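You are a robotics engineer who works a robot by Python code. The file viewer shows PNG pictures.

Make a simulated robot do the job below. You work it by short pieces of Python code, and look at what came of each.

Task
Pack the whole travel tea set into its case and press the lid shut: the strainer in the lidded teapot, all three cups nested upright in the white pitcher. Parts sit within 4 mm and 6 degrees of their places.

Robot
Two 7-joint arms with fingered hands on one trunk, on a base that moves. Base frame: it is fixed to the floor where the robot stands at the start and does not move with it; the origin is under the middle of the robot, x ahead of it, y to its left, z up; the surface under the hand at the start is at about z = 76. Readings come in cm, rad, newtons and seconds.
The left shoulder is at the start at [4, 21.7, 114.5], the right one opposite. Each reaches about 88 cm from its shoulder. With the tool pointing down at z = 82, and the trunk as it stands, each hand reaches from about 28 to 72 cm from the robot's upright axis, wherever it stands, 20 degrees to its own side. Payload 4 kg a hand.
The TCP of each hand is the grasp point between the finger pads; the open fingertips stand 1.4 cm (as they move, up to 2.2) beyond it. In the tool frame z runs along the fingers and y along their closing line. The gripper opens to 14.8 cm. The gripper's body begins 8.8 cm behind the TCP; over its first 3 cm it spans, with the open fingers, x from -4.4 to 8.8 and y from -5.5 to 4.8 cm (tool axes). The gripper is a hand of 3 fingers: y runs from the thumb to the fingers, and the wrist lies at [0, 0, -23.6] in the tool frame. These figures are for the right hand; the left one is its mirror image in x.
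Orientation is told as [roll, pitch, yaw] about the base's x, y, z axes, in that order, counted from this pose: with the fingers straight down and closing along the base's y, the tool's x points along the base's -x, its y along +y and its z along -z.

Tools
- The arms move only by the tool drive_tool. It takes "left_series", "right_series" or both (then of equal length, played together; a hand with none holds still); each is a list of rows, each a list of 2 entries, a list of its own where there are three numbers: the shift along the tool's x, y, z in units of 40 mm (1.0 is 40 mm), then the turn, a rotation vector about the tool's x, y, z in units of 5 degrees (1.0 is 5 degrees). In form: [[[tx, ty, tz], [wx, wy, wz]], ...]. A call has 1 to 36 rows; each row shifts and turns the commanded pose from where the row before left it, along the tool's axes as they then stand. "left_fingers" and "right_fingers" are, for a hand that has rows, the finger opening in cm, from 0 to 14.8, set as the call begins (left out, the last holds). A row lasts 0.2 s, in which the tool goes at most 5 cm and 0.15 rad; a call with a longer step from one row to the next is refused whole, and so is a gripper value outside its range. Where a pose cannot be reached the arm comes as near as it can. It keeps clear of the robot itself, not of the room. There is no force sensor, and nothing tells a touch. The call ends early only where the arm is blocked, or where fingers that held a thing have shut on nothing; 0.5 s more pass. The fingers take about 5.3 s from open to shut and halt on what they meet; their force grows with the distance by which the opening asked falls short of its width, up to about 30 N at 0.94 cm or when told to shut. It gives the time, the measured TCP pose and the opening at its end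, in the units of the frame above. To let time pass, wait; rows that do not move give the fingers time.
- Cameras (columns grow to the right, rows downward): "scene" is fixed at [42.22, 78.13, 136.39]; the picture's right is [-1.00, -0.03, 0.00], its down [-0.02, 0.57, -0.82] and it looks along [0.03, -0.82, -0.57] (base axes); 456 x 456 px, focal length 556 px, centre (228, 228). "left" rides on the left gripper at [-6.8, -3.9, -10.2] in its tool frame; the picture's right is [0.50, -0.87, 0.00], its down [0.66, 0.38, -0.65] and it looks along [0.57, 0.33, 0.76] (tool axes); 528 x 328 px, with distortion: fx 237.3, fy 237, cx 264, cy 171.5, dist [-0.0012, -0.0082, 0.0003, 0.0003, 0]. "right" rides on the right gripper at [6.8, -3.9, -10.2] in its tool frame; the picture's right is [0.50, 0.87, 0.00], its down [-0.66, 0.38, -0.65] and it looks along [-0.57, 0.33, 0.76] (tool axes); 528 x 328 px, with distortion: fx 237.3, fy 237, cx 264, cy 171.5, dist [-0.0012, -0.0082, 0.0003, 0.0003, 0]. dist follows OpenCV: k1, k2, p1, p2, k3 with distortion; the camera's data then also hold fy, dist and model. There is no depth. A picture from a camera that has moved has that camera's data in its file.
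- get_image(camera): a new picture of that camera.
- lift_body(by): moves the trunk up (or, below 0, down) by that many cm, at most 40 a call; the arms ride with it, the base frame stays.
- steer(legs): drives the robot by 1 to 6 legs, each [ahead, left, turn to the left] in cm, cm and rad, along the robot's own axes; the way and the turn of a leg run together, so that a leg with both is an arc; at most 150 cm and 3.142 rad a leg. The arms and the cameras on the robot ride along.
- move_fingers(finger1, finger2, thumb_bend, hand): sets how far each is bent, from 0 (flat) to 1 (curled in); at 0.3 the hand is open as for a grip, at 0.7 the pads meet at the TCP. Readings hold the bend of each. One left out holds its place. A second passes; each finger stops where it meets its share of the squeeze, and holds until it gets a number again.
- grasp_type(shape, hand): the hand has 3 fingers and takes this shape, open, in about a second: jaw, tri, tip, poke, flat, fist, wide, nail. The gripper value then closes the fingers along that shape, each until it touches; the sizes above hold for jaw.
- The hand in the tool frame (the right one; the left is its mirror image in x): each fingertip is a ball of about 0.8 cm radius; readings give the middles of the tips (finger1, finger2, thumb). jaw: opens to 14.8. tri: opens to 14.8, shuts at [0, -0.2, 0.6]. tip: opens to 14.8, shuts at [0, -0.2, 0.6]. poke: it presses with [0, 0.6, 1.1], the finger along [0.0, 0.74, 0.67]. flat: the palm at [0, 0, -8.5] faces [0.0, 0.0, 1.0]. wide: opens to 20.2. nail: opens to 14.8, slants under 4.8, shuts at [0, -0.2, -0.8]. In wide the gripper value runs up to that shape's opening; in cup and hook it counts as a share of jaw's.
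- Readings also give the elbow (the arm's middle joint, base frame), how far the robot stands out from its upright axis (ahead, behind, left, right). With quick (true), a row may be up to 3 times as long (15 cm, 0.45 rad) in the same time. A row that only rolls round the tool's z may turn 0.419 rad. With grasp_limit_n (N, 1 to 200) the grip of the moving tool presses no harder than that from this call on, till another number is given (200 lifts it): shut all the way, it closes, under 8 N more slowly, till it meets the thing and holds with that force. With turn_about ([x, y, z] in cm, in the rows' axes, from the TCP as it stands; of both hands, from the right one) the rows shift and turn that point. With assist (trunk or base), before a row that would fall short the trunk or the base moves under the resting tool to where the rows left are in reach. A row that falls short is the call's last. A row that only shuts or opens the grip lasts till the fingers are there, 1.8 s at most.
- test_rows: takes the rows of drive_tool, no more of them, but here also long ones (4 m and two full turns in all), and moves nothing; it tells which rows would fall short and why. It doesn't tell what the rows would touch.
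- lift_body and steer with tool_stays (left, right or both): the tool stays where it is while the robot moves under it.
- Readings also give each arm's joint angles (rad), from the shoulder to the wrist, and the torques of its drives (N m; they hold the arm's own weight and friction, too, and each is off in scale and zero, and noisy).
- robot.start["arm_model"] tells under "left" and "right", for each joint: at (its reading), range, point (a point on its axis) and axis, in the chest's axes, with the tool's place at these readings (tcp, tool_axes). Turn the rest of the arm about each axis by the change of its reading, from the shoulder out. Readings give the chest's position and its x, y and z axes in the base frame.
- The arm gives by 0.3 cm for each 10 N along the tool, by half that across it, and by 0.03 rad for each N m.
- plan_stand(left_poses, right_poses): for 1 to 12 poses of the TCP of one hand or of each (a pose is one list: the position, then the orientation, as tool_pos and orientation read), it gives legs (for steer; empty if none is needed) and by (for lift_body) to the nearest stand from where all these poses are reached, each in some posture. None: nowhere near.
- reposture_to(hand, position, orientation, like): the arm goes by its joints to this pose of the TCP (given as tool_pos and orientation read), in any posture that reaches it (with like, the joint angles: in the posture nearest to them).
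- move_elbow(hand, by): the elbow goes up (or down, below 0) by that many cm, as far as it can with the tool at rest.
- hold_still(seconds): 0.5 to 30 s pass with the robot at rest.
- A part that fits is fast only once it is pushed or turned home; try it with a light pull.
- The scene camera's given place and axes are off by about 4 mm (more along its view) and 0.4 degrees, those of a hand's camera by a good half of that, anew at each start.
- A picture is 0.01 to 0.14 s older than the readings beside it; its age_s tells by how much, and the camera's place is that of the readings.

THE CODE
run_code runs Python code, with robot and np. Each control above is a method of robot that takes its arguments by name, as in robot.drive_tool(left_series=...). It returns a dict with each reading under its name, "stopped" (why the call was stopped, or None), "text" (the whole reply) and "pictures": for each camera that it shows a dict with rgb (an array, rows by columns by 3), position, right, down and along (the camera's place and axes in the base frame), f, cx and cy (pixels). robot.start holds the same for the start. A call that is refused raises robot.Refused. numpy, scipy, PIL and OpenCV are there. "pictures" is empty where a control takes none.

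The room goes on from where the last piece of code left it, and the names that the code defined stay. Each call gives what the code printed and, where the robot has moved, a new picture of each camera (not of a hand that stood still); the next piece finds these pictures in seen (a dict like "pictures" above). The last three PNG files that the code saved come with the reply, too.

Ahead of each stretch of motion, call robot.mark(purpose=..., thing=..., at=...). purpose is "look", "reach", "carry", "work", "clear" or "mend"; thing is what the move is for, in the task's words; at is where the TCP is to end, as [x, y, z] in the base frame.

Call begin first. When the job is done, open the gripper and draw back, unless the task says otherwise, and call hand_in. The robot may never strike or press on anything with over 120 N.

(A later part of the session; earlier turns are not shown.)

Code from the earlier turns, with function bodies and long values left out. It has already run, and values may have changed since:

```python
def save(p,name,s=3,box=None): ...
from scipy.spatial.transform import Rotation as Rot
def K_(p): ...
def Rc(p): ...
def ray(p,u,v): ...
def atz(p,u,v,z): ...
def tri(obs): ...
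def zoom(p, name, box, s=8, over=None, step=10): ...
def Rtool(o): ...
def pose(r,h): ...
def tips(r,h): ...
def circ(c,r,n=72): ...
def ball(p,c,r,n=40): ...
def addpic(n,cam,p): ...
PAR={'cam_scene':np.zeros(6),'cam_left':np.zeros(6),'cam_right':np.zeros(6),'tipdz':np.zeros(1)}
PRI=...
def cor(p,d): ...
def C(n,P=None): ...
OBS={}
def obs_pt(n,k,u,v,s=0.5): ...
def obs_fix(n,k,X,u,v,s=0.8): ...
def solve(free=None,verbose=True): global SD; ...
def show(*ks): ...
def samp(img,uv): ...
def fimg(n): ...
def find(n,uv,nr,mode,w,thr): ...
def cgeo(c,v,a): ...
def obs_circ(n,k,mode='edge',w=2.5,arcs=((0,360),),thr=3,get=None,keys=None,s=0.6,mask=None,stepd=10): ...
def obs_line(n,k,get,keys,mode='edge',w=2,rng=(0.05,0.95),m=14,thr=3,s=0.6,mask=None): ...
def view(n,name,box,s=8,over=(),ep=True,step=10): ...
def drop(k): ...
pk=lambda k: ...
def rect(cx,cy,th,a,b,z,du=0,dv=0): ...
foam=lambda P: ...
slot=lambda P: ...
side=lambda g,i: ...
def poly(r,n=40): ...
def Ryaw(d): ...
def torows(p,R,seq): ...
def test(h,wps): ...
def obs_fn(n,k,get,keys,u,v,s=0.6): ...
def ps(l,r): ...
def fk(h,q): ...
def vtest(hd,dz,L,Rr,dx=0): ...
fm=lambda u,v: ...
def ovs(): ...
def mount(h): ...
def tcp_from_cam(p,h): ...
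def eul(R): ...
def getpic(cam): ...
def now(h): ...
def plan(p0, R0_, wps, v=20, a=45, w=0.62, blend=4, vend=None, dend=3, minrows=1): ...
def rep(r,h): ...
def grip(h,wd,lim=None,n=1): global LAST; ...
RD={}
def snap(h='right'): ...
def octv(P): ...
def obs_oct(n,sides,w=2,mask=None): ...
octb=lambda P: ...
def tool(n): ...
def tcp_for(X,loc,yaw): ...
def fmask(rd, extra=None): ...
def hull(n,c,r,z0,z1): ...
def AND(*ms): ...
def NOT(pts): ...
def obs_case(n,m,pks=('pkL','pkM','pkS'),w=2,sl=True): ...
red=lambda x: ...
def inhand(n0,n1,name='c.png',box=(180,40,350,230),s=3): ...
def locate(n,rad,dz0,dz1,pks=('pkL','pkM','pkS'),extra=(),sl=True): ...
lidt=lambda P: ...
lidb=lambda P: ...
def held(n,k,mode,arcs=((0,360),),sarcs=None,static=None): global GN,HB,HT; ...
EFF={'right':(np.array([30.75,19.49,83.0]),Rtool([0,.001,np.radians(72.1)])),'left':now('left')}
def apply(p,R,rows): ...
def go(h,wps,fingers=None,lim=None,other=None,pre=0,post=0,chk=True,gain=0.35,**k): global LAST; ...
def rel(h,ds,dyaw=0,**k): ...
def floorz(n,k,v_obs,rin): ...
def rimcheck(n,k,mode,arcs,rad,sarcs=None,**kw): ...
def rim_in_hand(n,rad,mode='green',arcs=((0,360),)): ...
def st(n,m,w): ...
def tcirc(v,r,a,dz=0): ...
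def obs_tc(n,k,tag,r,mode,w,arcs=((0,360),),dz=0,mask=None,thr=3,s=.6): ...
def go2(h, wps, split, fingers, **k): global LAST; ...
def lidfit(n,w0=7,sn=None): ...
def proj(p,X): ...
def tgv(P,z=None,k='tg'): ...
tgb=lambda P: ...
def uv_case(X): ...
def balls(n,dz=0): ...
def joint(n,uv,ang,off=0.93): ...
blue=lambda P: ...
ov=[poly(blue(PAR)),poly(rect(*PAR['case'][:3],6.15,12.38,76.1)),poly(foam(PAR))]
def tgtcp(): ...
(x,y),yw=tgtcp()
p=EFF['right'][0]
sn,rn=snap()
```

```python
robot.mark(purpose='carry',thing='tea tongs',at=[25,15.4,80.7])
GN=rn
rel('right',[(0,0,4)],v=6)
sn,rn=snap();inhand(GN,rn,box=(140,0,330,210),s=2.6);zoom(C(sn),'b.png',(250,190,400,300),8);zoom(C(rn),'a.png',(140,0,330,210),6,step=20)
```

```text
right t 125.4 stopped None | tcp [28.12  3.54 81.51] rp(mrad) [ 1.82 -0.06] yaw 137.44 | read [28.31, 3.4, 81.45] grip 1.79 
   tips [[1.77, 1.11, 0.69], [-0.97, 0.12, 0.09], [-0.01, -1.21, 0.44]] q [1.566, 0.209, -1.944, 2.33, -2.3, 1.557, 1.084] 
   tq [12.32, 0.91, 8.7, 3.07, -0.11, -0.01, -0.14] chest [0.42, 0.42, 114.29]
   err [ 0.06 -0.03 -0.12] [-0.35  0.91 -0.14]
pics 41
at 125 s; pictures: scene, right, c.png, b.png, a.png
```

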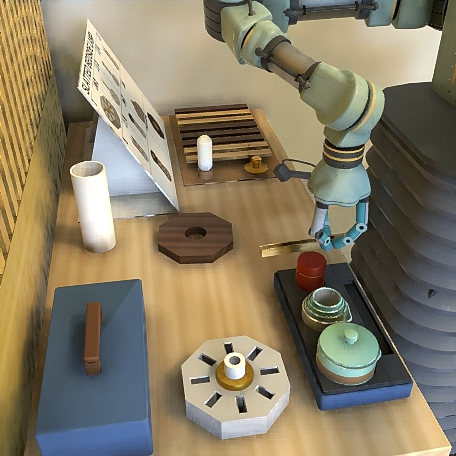

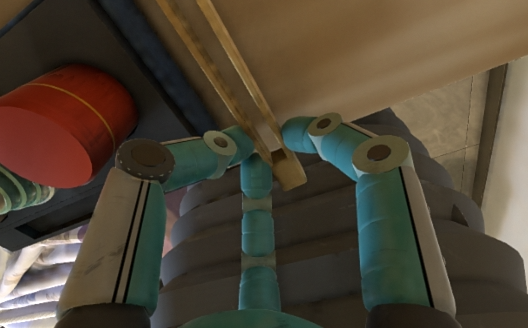

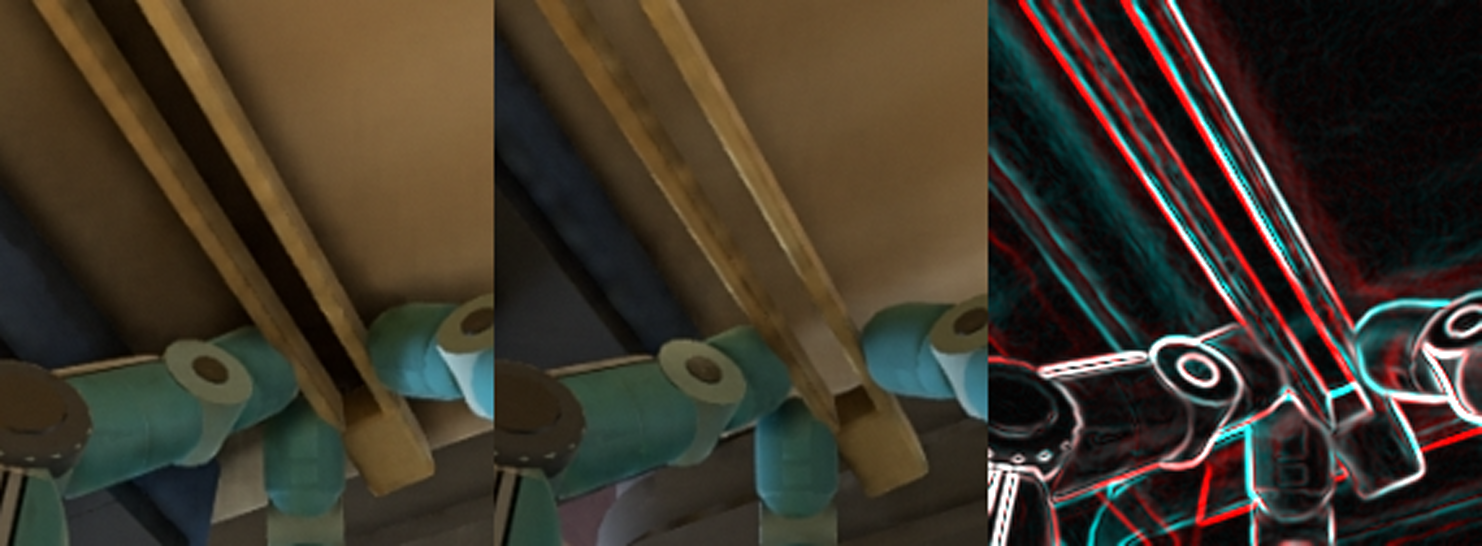

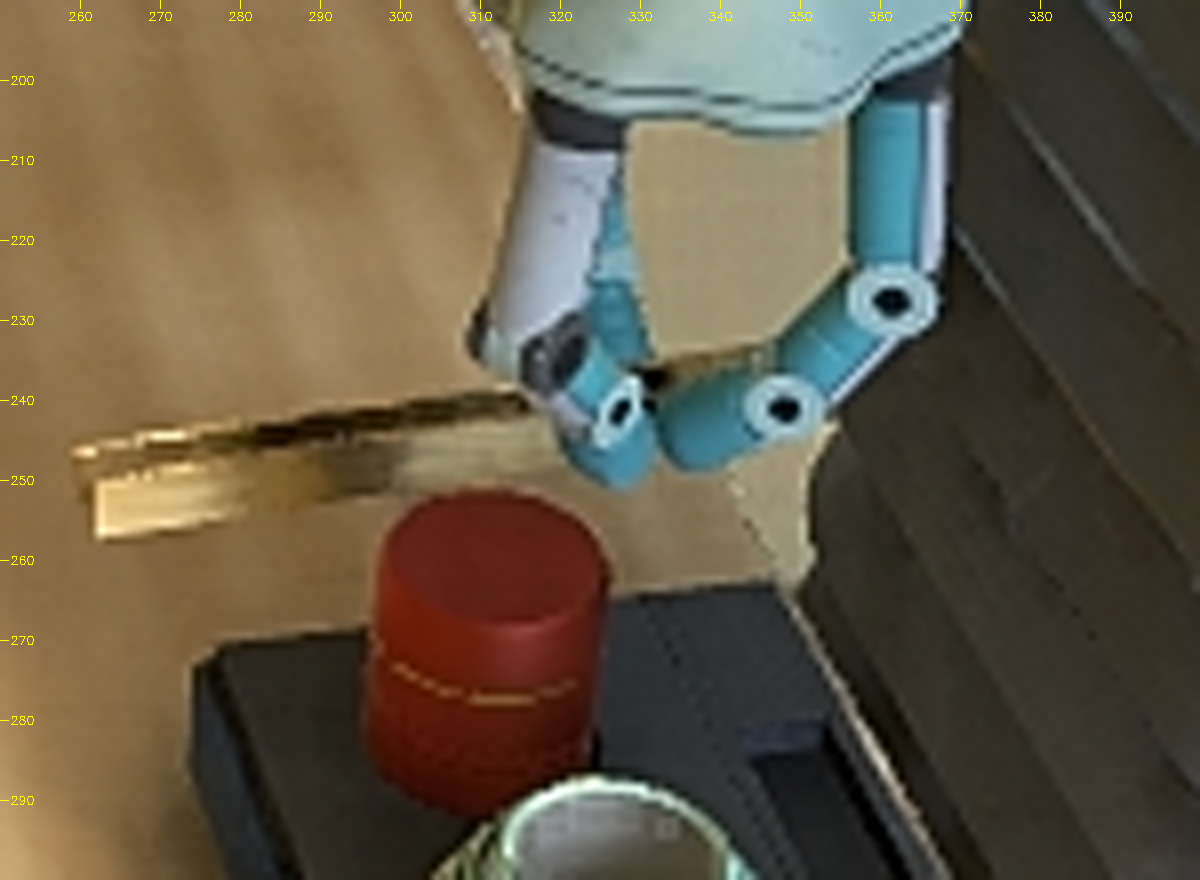

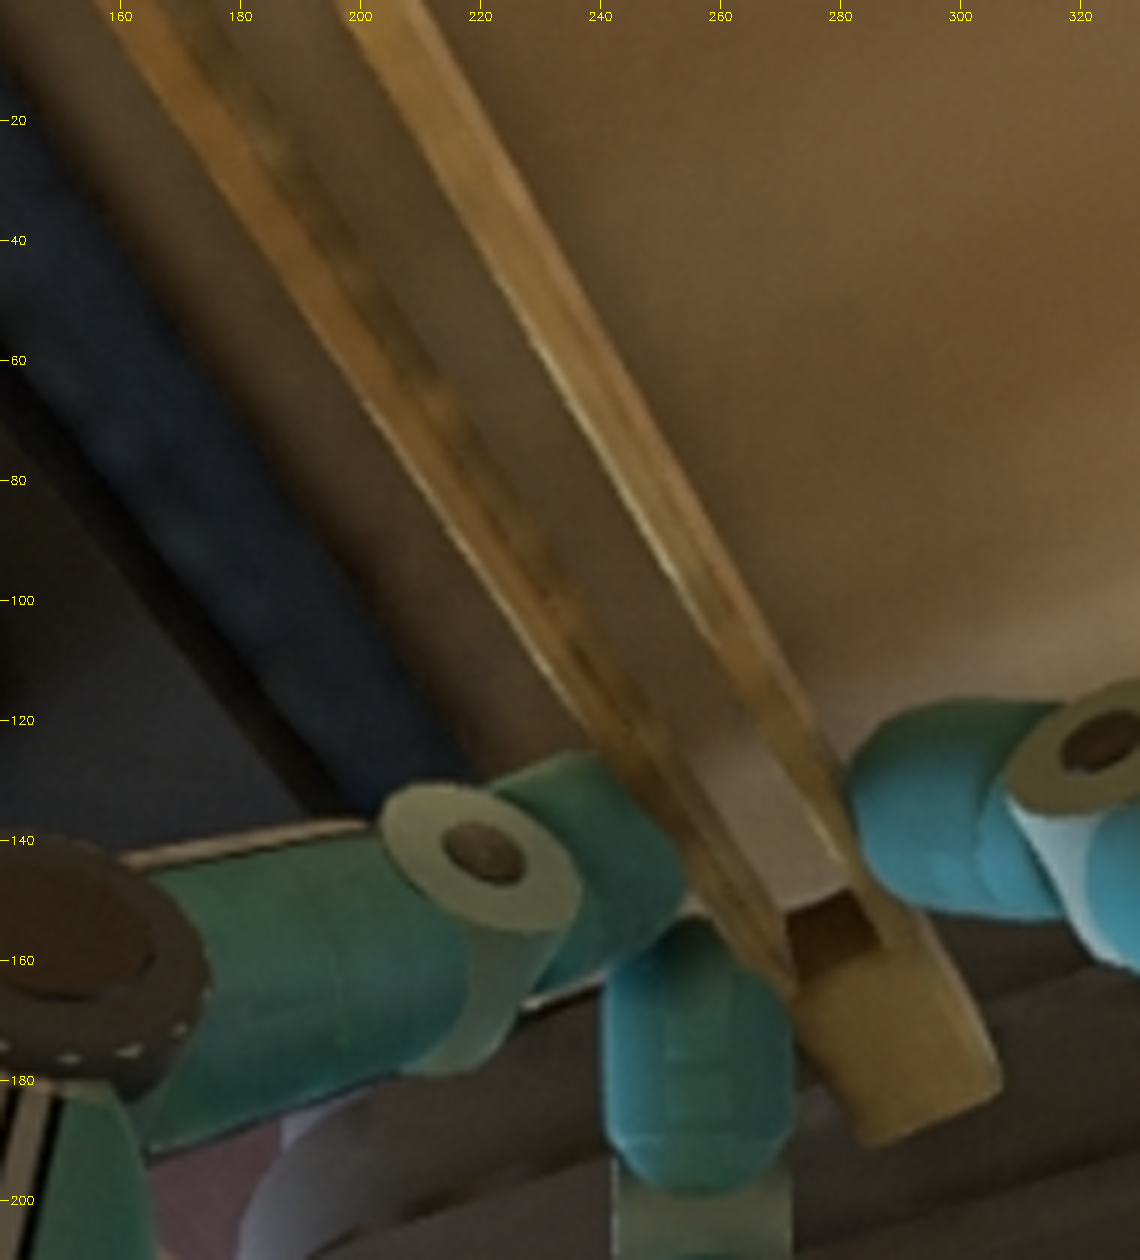

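```python
PAR['tgs']=np.array([7.48,0.73,1.33,0.27]);PRI['tgs']=(PAR['tgs'].copy(),np.array([.04,.04,.04,.05]))
def tpt(P,k,a,b,c):
    # a: -1 block end .. 1 tips; b: -1,1 outer faces, -.5,.5 inner faces; c: 1 top, 0 bottom ; origin bottom centre
    L,W,H,t=P['tgs'];v=P[k];bb=b*W if abs(b)==1 or b==0 else np.sign(b)*(W-t)
    return v[:3]+Rot.from_euler('xyz',v[3:]).as_matrix()@[a*L,bb,c*H]
def t_pt(n,k,abc,u,v,s=.6): obs_fn(n,k+str(abc),lambda P:tpt(P,k,*abc),[k,'tgs'],u,v,s)
def t_ln(n,k,b,c,uvs,s=.6):
    def f(cam,P):
        A,B=proj(cam,np.array([tpt(P,k,-1,b,c),tpt(P,k,.2,b,c)]));d=(B-A)/np.linalg.norm(B-A);return ((np.array(uvs)-A)@[d[1],-d[0]])/s
    OBS[(n,k+'ln%s%s'%(b,c))]=(n,[k,'tgs'],f)
def tov(k):
    o=[]
    for b in(-1,-.5,.5,1):
        for c in((0,1) if abs(b)==1 else(1,)): o.append(np.linspace(tpt(PAR,k,-1,b,c),tpt(PAR,k,1,b,c),30))
    for a in(-1,1):
        for c in(0,1): o.append(np.linspace(tpt(PAR,k,a,-1,c),tpt(PAR,k,a,1,c),8))
    return o
PAR['t0']=np.array([32.39,4.32,75.97,0,0,PAR['tg'][2]]);PRI['t0']=(PAR['t0'].copy(),np.array([.05,.05,.03,.001,.001,.005]))
t_pt('r39','t0',(-1,1,1),280,157);t_pt('r39','t0',(-1,-1,1),297.5,149.3)
t_ln('r39','t0',1,1,[(171.5,0),(263,134)]);t_ln('r39','t0',-.5,1,[(202,0),(274,121)]);t_ln('r39','t0',-1,0,[(214.5,0),(287,123)])
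PAR['t1']=np.array([32.5,4.1,80,0,0,np.radians(15)]);PRI['t1']=(PAR['t1'].copy(),np.array([1,1,1,.1,.1,.1]))
t_pt('r41','t1',(-1,1,1),284.3,191.3);t_pt('r41','t1',(-1,-1,1),307.2,182)
t_ln('r41','t1',1,1,[(156.5,0),(240,125)]);t_ln('r41','t1',-.5,1,[(197.3,0),(281,146)]);t_ln('r41','t1',-1,0,[(210.7,0),(281,130)])
t_pt('s41','t1',(1,-1,1),259,245.8);t_pt('s41','t1',(1,1,1),261.8,250.8);t_pt('s41','t1',(1,1,0),262,257.5)
t_ln('s41','t1',-1,1,[(312,238.3)]);t_ln('s41','t1',1,0,[(300,251.7)])
solve(['t0','t1','tgs']);show('tgs');print(PAR['t0'],PAR['t1'][:3],np.degrees(PAR['t1'][3:]))
view('r41','a.png',(140,0,330,210),5,tov('t1'),step=20);view('s41','b.png',(250,220,370,270),10,tov('t1'))
p,R=tool('r41');tl=R.T@(PAR['t1'][:3]-p);tR=R.T@Rot.from_euler('xyz',PAR['t1'][3:]).as_matrix()
SC=slot(PAR).mean(0);want=Rot.from_euler('xyz',[PAR['t1'][3],0,PAR['case'][2]+np.pi/2]).as_matrix();Rw=want@tR.T;e=eul(Rw);T=SC+[0,0,.6]-Rw@tl
print(SC,T,np.degrees(e),uv_case(T))
```

```text
poor: {('r39', 't0ln-0.51'): 2.3}
tgs [7.48 0.76 1.33 0.27] +- [0.03 0.01 0.03 0.02]
[32.39  4.31 75.97 -0.    0.    0.3 ] [32.56  4.07 79.89] [ 4.66  0.6  14.74]
[24.72 18.89 79.42] [25.06 14.42 81.59] [  -0.4     0.32 -135.11] [-5.04 -4.42]
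at 125 s; pictures: a.png, b.png
```

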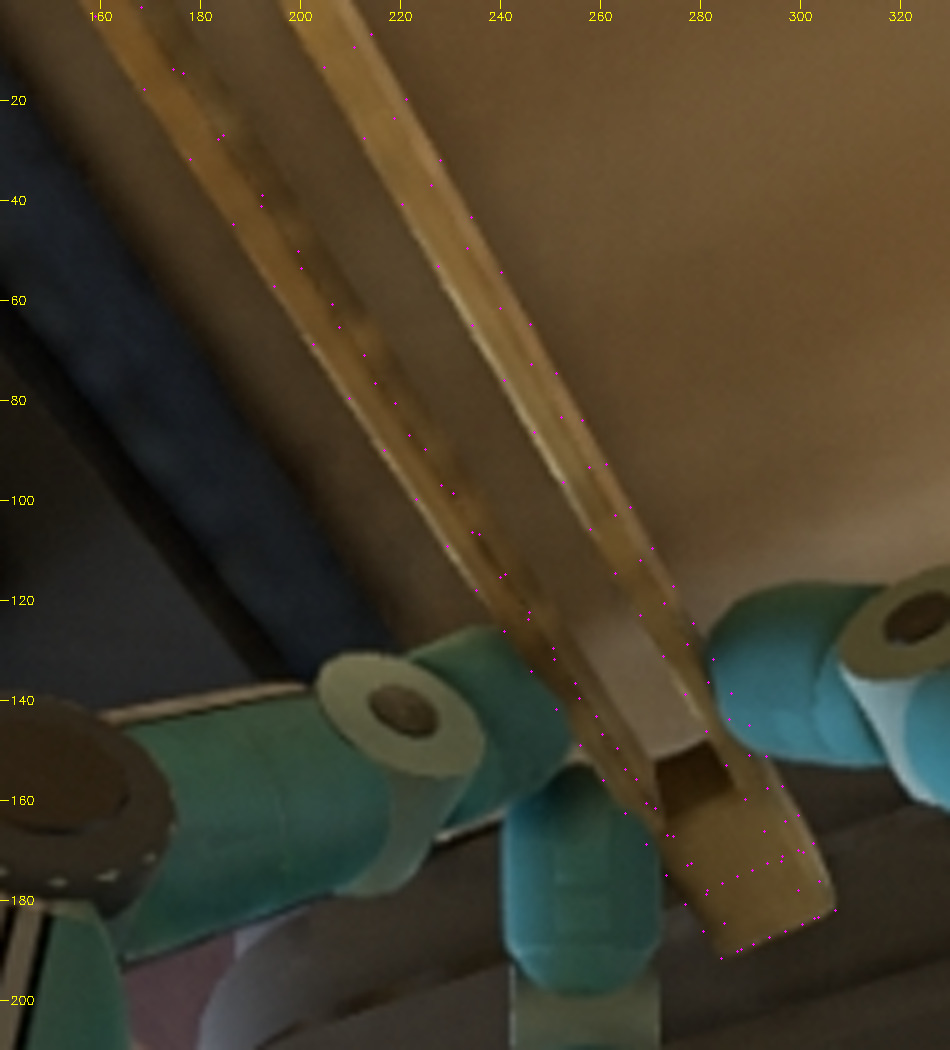

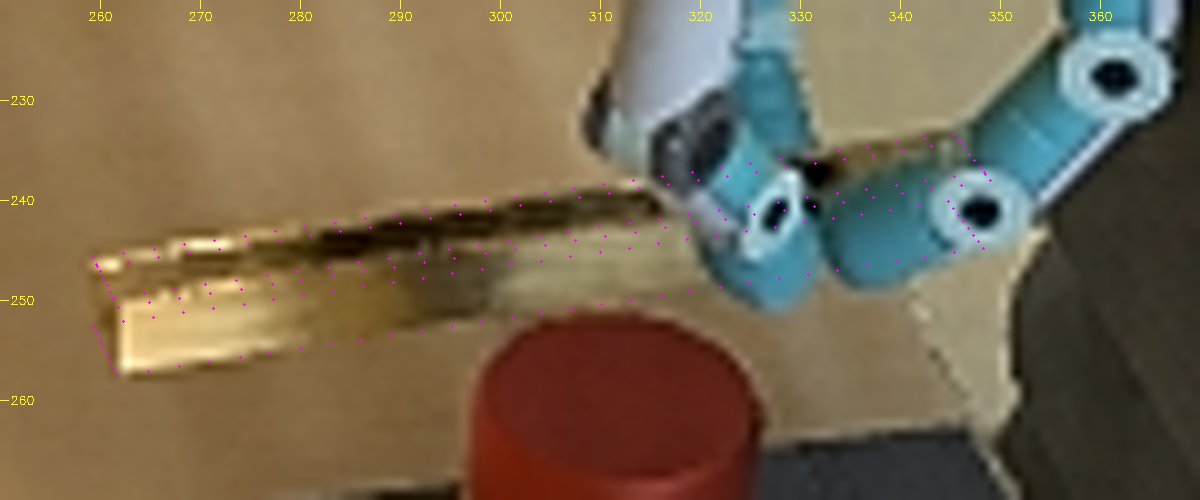

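```python
p=EFF['right'][0];yw2=np.degrees(e[2])%360;rp=(e[0]*1000,e[1]*1000)
go('right',[(p[0],p[1],87.3,yw),(T[0],T[1],87.3,yw2,*rp),(*T,yw2,*rp)],blend=[(2,3),(3,1.8)],vend=4,dend=1.5)
sn,rn=snap()
def tpred(n,k):
    p,R=tool(n);PAR[k]=np.r_[p+R@tl,Rot.from_matrix(R@tR).as_euler('xyz')]
def trep(k):
    print('ends uv',uv_case(tpt(PAR,k,-1,0,0))-PAR['slot'][:2],uv_case(tpt(PAR,k,1,0,0))-PAR['slot'][:2],'z',tpt(PAR,k,-1,0,0)[2],tpt(PAR,k,1,0,0)[2],'ang',np.degrees(PAR[k][3:]))
tpred(rn,'t2');trep('t2')
view(rn,'a.png',(130,0,350,230),5,tov('t2')+[poly(slot(PAR)),poly(foam(PAR))],step=20);view(sn,'b.png',(325,250,415,370),10,tov('t2')+[poly(slot(PAR))]);inhand('r41',rn,box=(140,0,330,210),s=2.6)
```

```text
right t 129.7 stopped None | tcp [25.02 14.74 81.49] rp(mrad) [-8.33  2.62] yaw -135.00 | read [25.18, 14.57, 81.53] grip 1.8 
   tips [[1.77, 1.11, 0.69], [-0.97, 0.12, 0.09], [0.0, -1.37, 0.4]] q [1.707, -0.161, -2.016, 2.047, -2.032, 1.281, -0.297] 
   tq [11.3, 1.38, 8.93, 1.84, -0.3, -0.06, -0.03] chest [0.29, 0.37, 114.54]
   err [-0.03  0.32 -0.1 ] [-1.09  3.06  1.91]
pics 42
ends uv [ 0.04 -7.17] [0.01 7.8 ] z 79.9204860263065 79.91428081491581 ang [  4.84   0.02 102.3 ]
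at 130 s; pictures: scene, right, a.png, b.png, c.png
```

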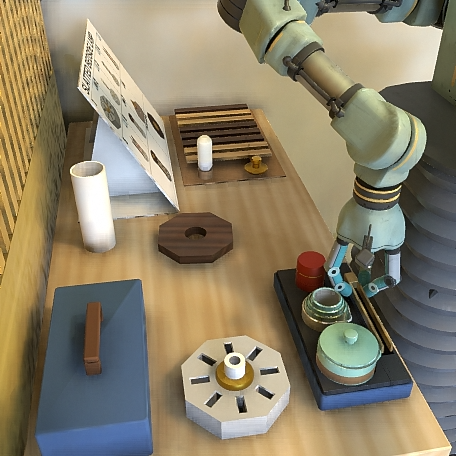

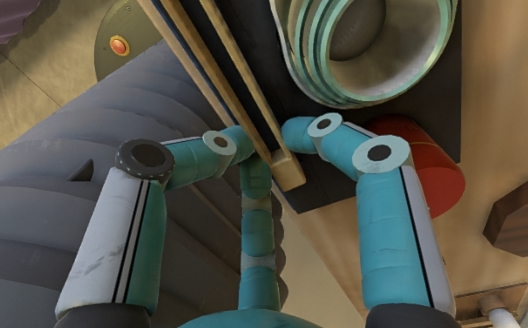

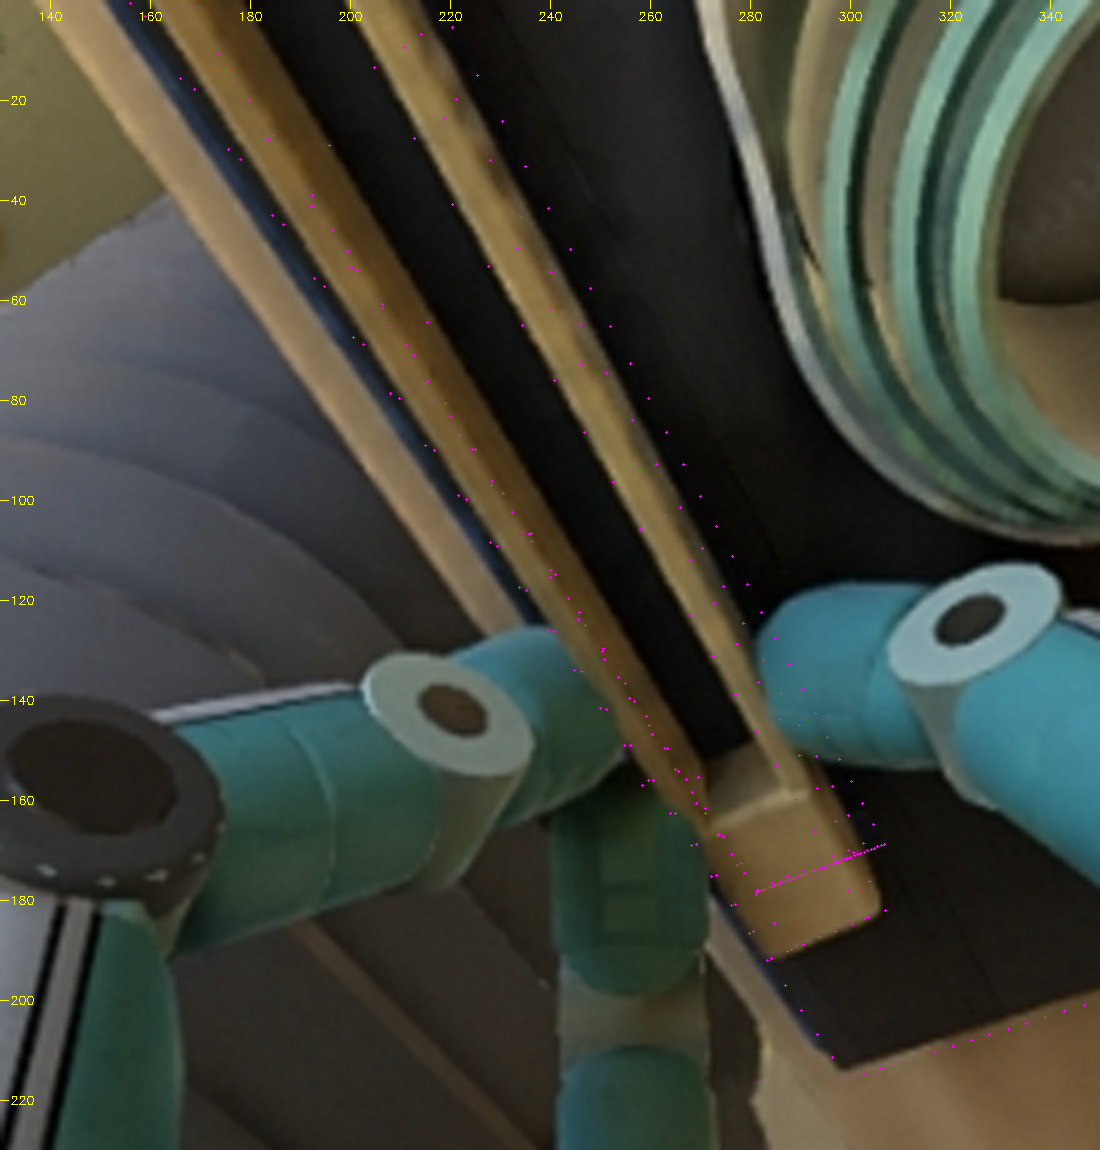

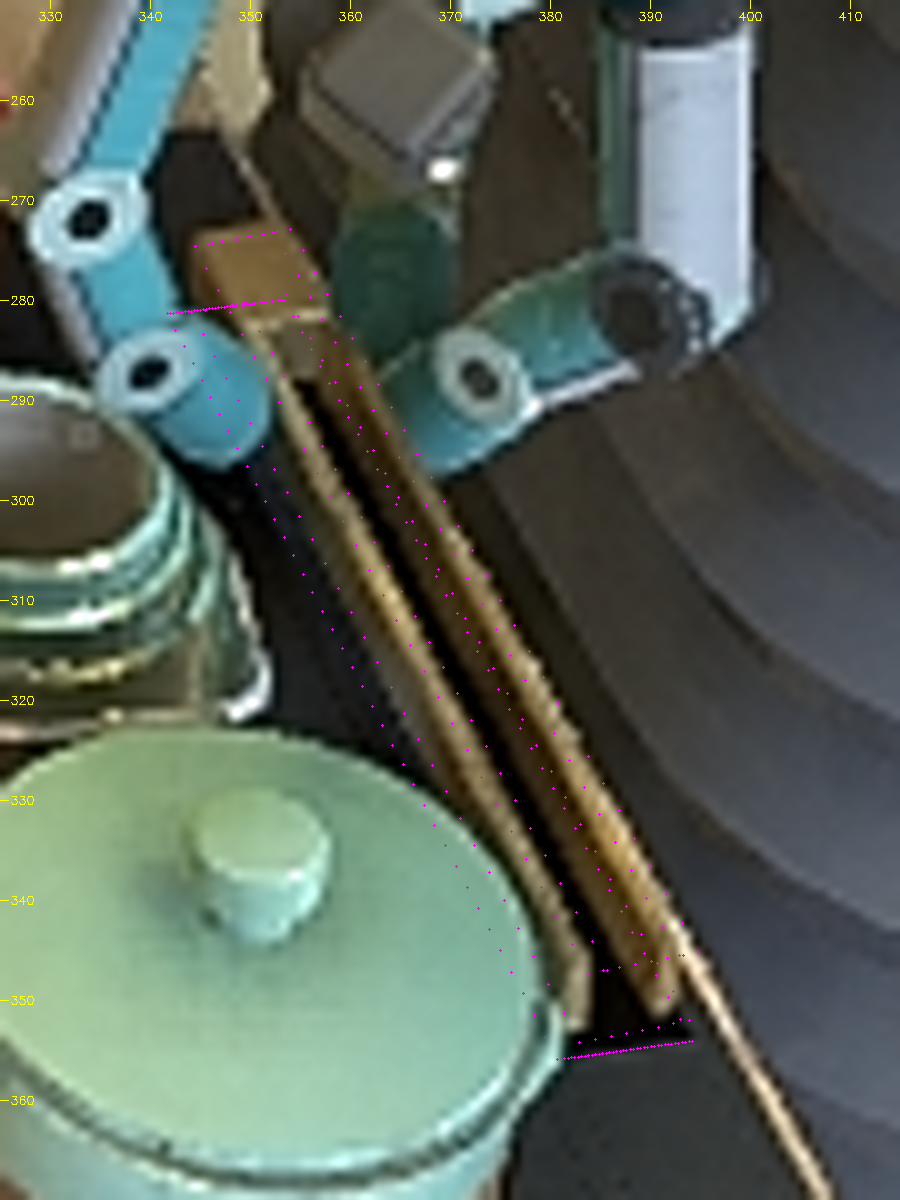

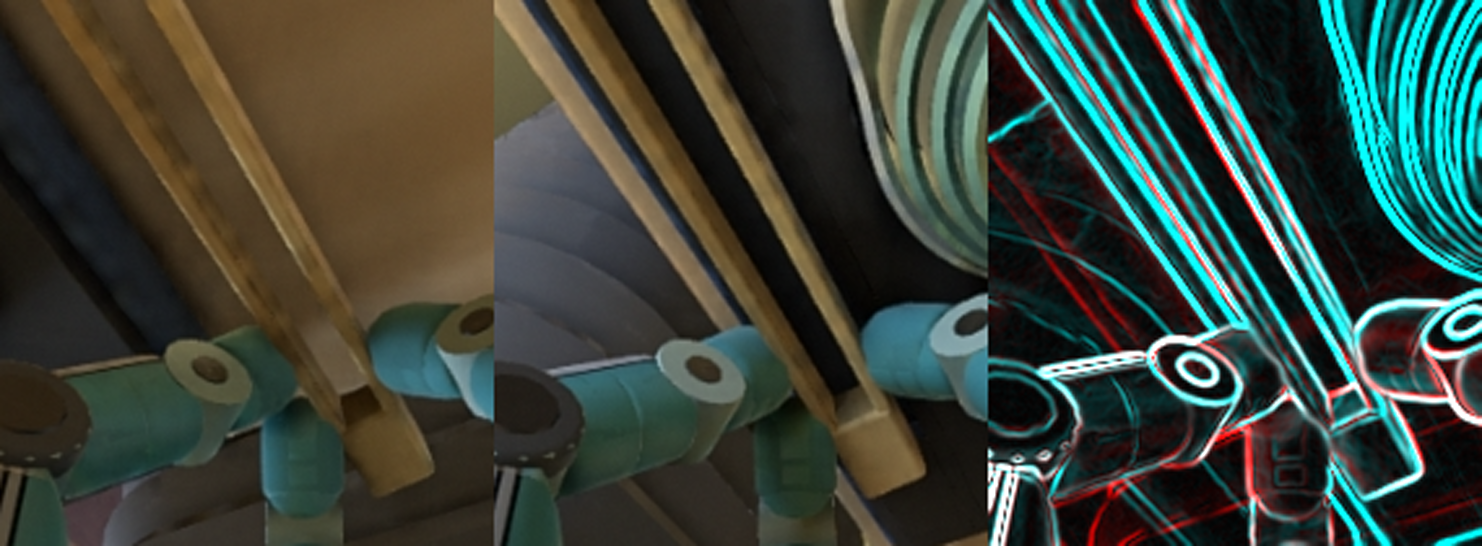

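```python
PRI['t2']=(PAR['t2'].copy(),np.array([.5,.5,.5,.05,.05,.05]))
t_pt('r42','t2',(-1,1,1),284,192);t_pt('r42','t2',(-1,-1,1),306.7,182.5)
t_ln('r42','t2',1,1,[(158.7,0),(240.5,125)]);t_ln('r42','t2',-.5,1,[(199.8,0),(281.3,148)]);t_ln('r42','t2',-1,0,[(212.5,0),(281,130)])
t_pt('s42','t2',(-1,-1,1),344,274);t_pt('s42','t2',(-1,1,1),354,272.3)
t_pt('s42','t2',(1,1,0),392.6,351.5);t_pt('s42','t2',(1,-.5,0),383.6,353)
t_pt('s42','t2',(1,1,1),394,344.3);t_pt('s42','t2',(1,-.5,1),384.3,346)
for w in(3,2):
    obs_line('r42','foam0',side(foam,0),['case','foamz'],w=w,rng=(.05,.3),m=6);obs_line('r42','foam1',side(foam,1),['case','foamz'],w=w,rng=(.25,.55),m=6)
    solve(['t2','pic_r42'])
show('pic_r42');trep('t2');print(tool('r42')[0],EFF['right'][0],np.degrees(eul(EFF['right'][1])))
view(rn,'a.png',(130,0,480,230),4,tov('t2')+[poly(slot(PAR)),poly(foam(PAR))],step=20);view(sn,'b.png',(325,250,415,370),10,tov('t2')+[poly(slot(PAR))])
```

```text
poor: {}
poor: {}
pic_r42 [ 0.04  0.06 -0.03  0.1  -0.08 -0.03] +- [0.03 0.03 0.03 0.07 0.08 0.08]
ends uv [ 0.02 -7.25] [0.16 7.71] z 80.00936019391835 80.00914233138766 ang [  5.06   0.   101.67]
[25.07 14.68 81.57] [25.05 14.53 81.55] [  -0.43    0.26 -135.07]
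at 130 s; pictures: a.png, b.png
```

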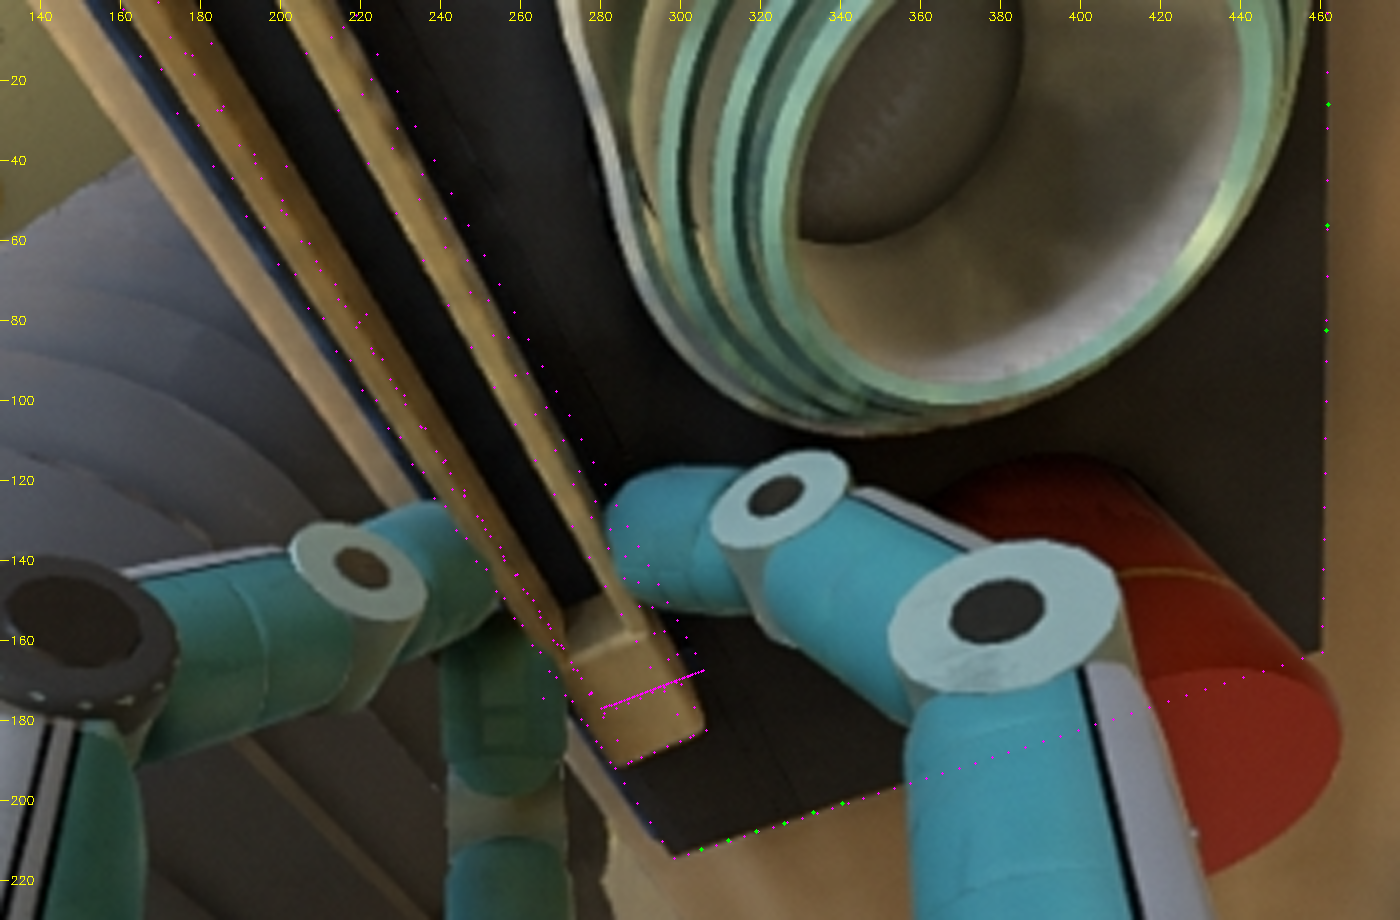

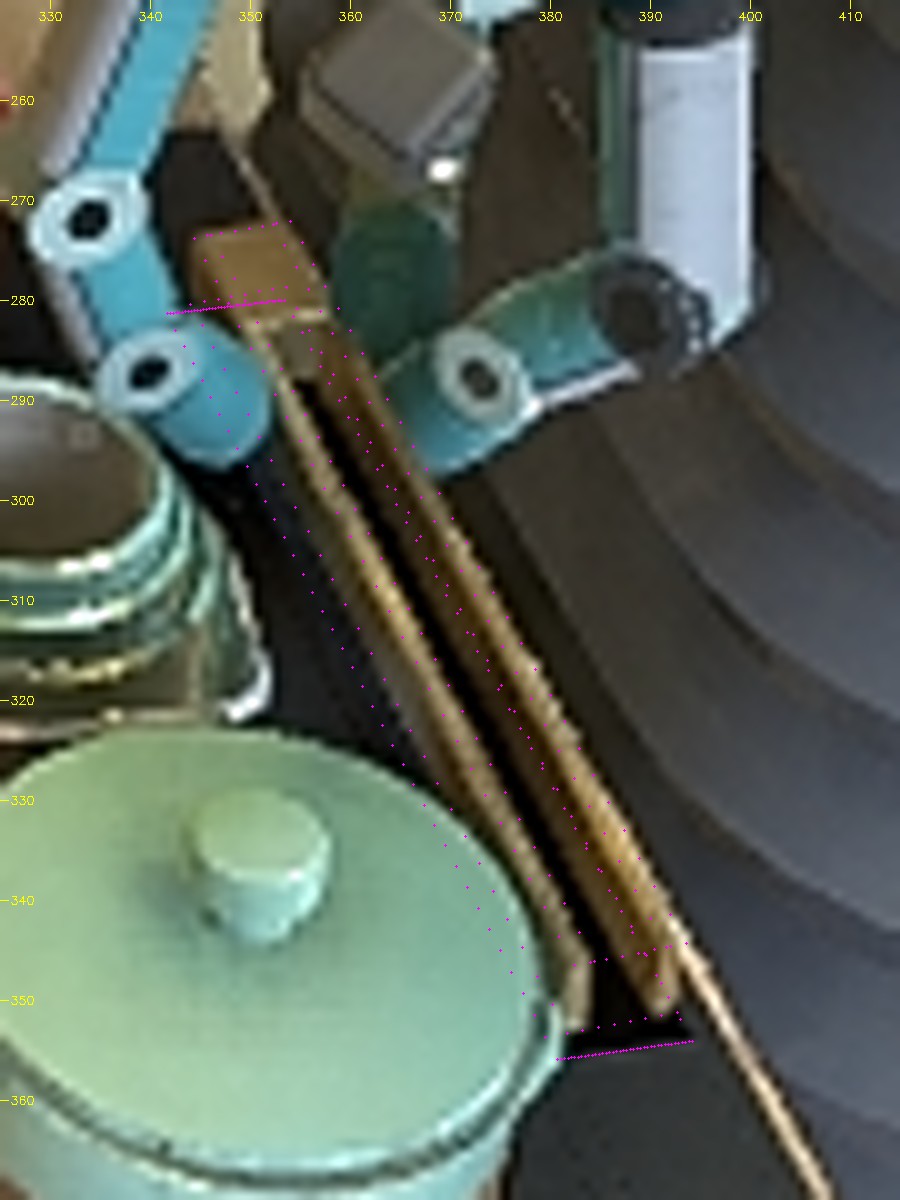

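```python
p,R=tool('r42');tl=R.T@(PAR['t2'][:3]-p);tR=R.T@Rot.from_euler('xyz',PAR['t2'][3:]).as_matrix()
def twp(roll,pitch,dz,dxy=(0,0)):
    want=Rot.from_euler('xyz',[np.radians(roll),np.radians(pitch),PAR['case'][2]+np.pi/2]).as_matrix();Rw=want@tR.T;e=eul(Rw);T=SC+[*dxy,dz]-Rw@tl
    return (*T,np.degrees(e[2]),e[0]*1000,e[1]*1000)
W=[twp(2,0.3,0.45,(0.0,-0.05)),twp(0.5,1.3,-0.08,(0.0,-0.05))];print(np.array(W))
go('right',W,v=2.5,w=0.15,blend=.2)
sn,rn=snap();tpred(rn,'t3')
for w in(3,2):
    obs_line(rn,'foam0',side(foam,0),['case','foamz'],w=w,rng=(.05,.3),m=6);obs_line(rn,'foam1',side(foam,1),['case','foamz'],w=w,rng=(.2,.35),m=6)
    solve(['pic_'+rn])
tpred(rn,'t3');trep('t3')
view(rn,'a.png',(130,0,480,230),4,tov('t3')+[poly(slot(PAR)),poly(foam(PAR))],step=20);view(sn,'b.png',(325,250,415,370),10,tov('t3')+[poly(slot(PAR))]);inhand('r42',rn,box=(140,0,330,210),s=2.6)
```

```text
[[  24.99   14.37   81.41 -134.39   27.46   43.5 ]
 [  24.94   14.39   80.94 -134.29   56.49   55.71]]
right t 131.1 stopped None | tcp [25.23 14.41 81.02] rp(mrad) [62.36 56.9 ] yaw -134.23 | read [25.2, 14.39, 80.88] grip 1.9 
   tips [[1.82, 0.98, 0.6], [-0.78, 0.09, 0.19], [0.0, -1.37, 0.4]] q [1.728, -0.22, -2.049, 2.073, -2.114, 1.318, -0.209] 
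   tq [11.58, 1.62, 8.46, 1.57, -0.3, 0.02, -0.07] chest [0.28, 0.38, 114.54]
   err [0.29 0.02 0.08] [-3.24 -5.03  0.71]
pics 43
few r43 foam1
poor: {}
few r43 foam1
poor: {}
ends uv [ 0.29 -7.55] [0.28 7.41] z 79.58010475626018 79.18722034311496 ang [  0.26   1.5  102.23]
at 131 s; pictures: scene, right, a.png, b.png, c.png
```

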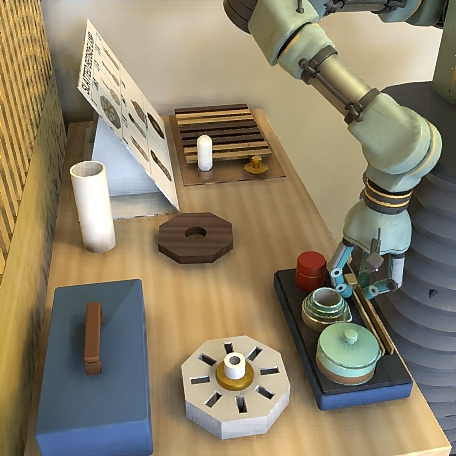

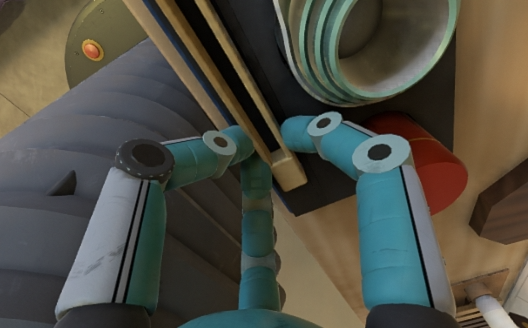

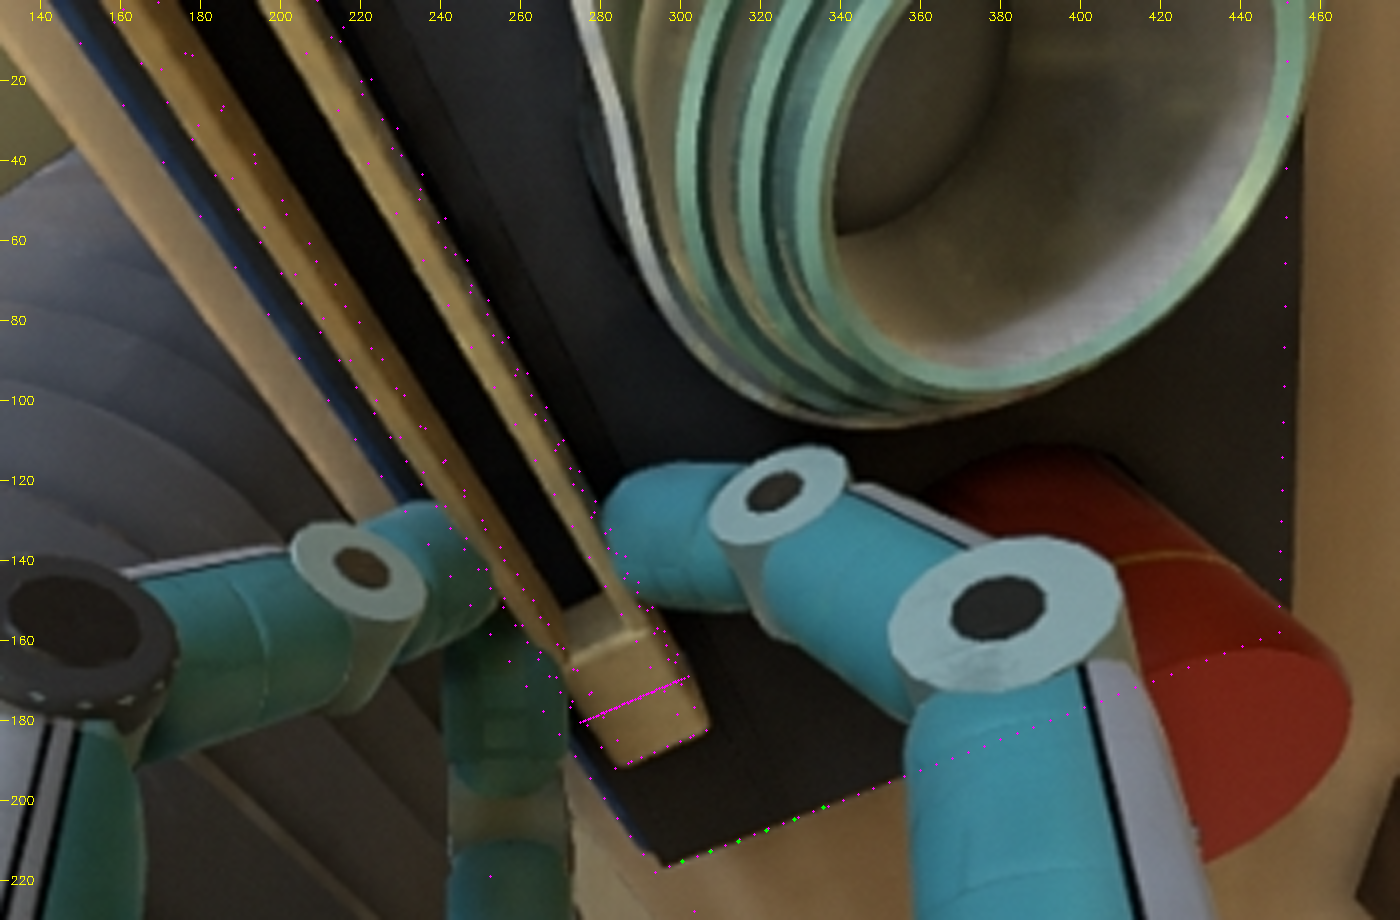

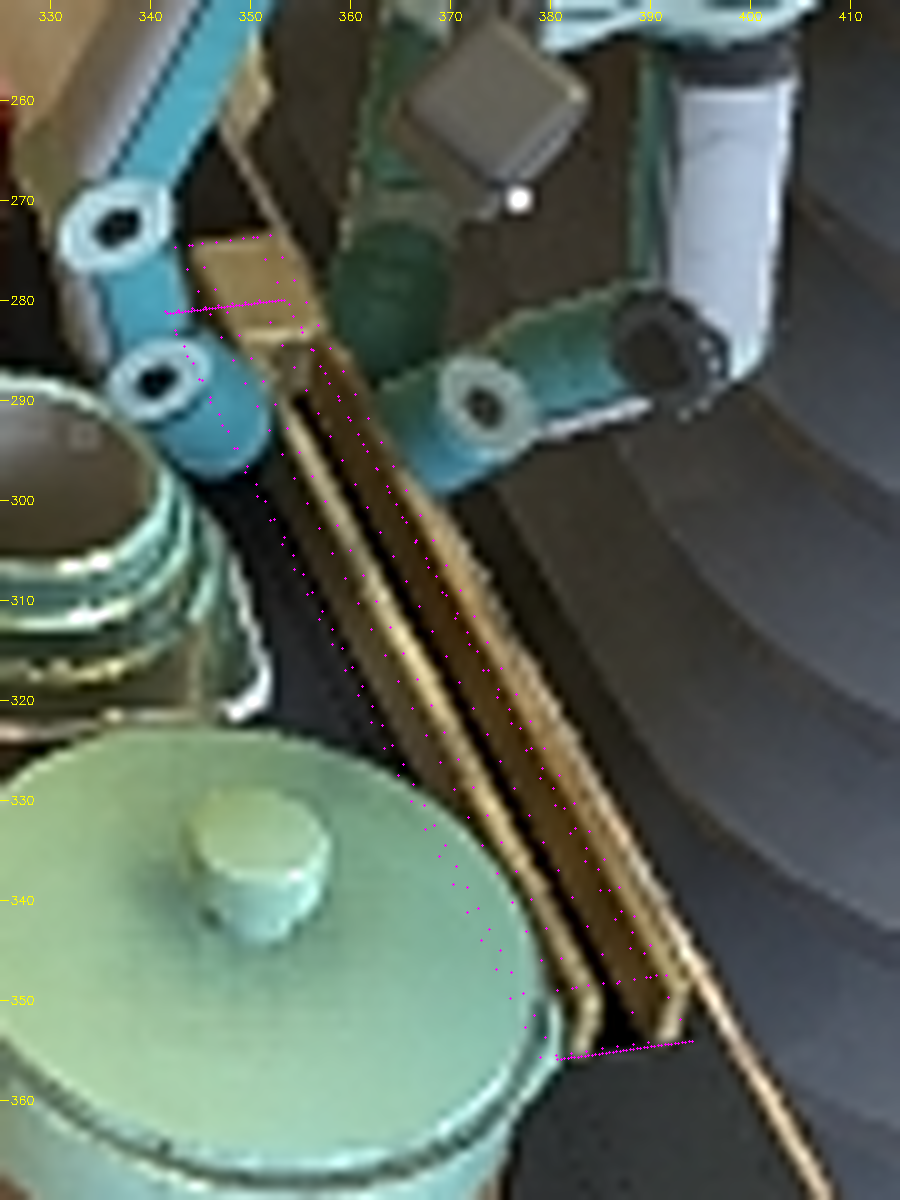

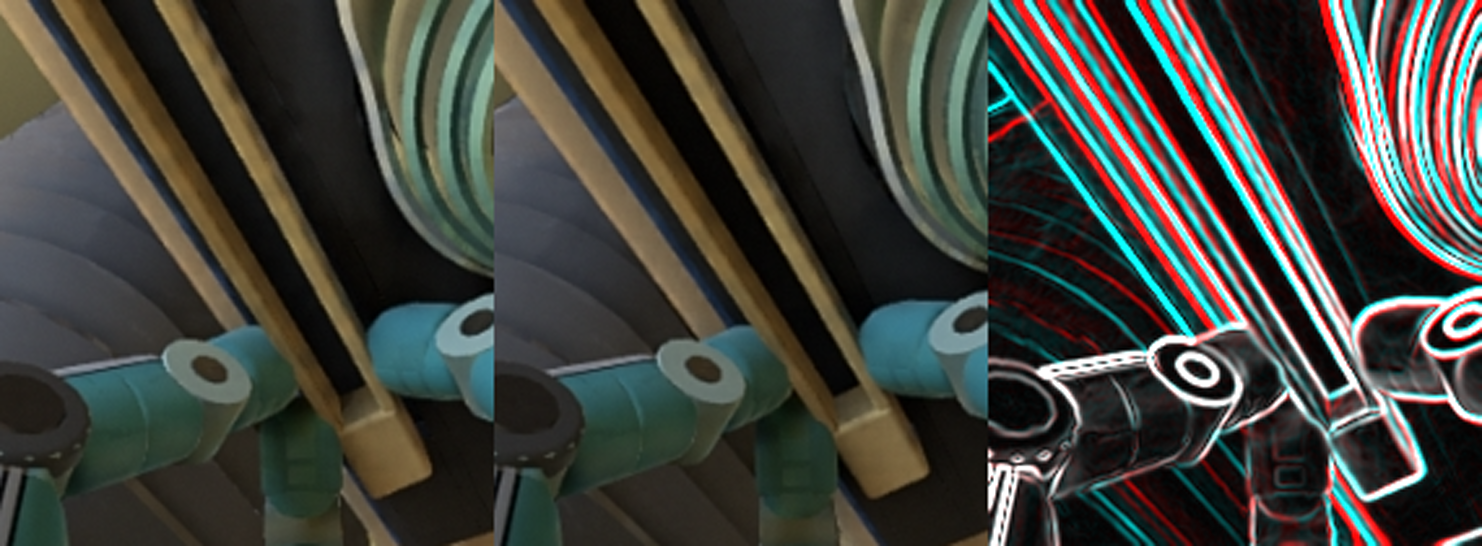

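```python
OBS.pop(('r43','foam0'),None)
rel('right',[(-0.1,0.0,-0.2)],v=2,minrows=2)
robot.mark(purpose='clear',thing='tea tongs',at=[25,14.4,80.8])
grip('right',3.2)
sn,rn=snap()
PAR['t4']=np.r_[SC+[0,0,-0.7],0,0,PAR['case'][2]+np.pi/2]
view(rn,'a.png',(130,0,480,230),4,tov('t4')+[poly(slot(PAR)),poly(foam(PAR))],step=20);view(sn,'b.png',(325,250,415,370),10,tov('t4')+[poly(slot(PAR))])
```

```text
right t 131.7 stopped None | tcp [24.92 14.47 80.82] rp(mrad) [60.18 57.85] yaw -134.27 | read [25.05, 14.43, 80.82] grip 1.9 
   tips [[1.82, 0.98, 0.6], [-0.78, 0.09, 0.19], [-0.02, -1.23, 0.4]] q [1.724, -0.222, -2.051, 2.075, -2.121, 1.318, -0.204] 
   tq [9.86, 1.97, 6.93, 2.83, 0.2, -0.02, -0.1] chest [0.28, 0.38, 114.55]
   err [-0.03  0.07  0.05] [ 0.09 -2.37 -0.24]
right t 133.2 stopped None | tcp [24.93 14.4  80.82] rp(mrad) [60.81 55.03] yaw -134.25 | read [24.96, 14.24, 80.64] grip 3.21 
   tips [[1.88, 1.08, 0.36], [-1.45, 0.77, 0.34], [0.05, -1.99, 0.4]] q [1.723, -0.223, -2.053, 2.075, -2.119, 1.318, -0.204] 
   tq [10.71, 1.91, 8.29, 1.26, -0.32, -0.1, -0.02] chest [0.26, 0.35, 114.54]
pics 44
at 133 s; pictures: scene, right, a.png, b.png
```

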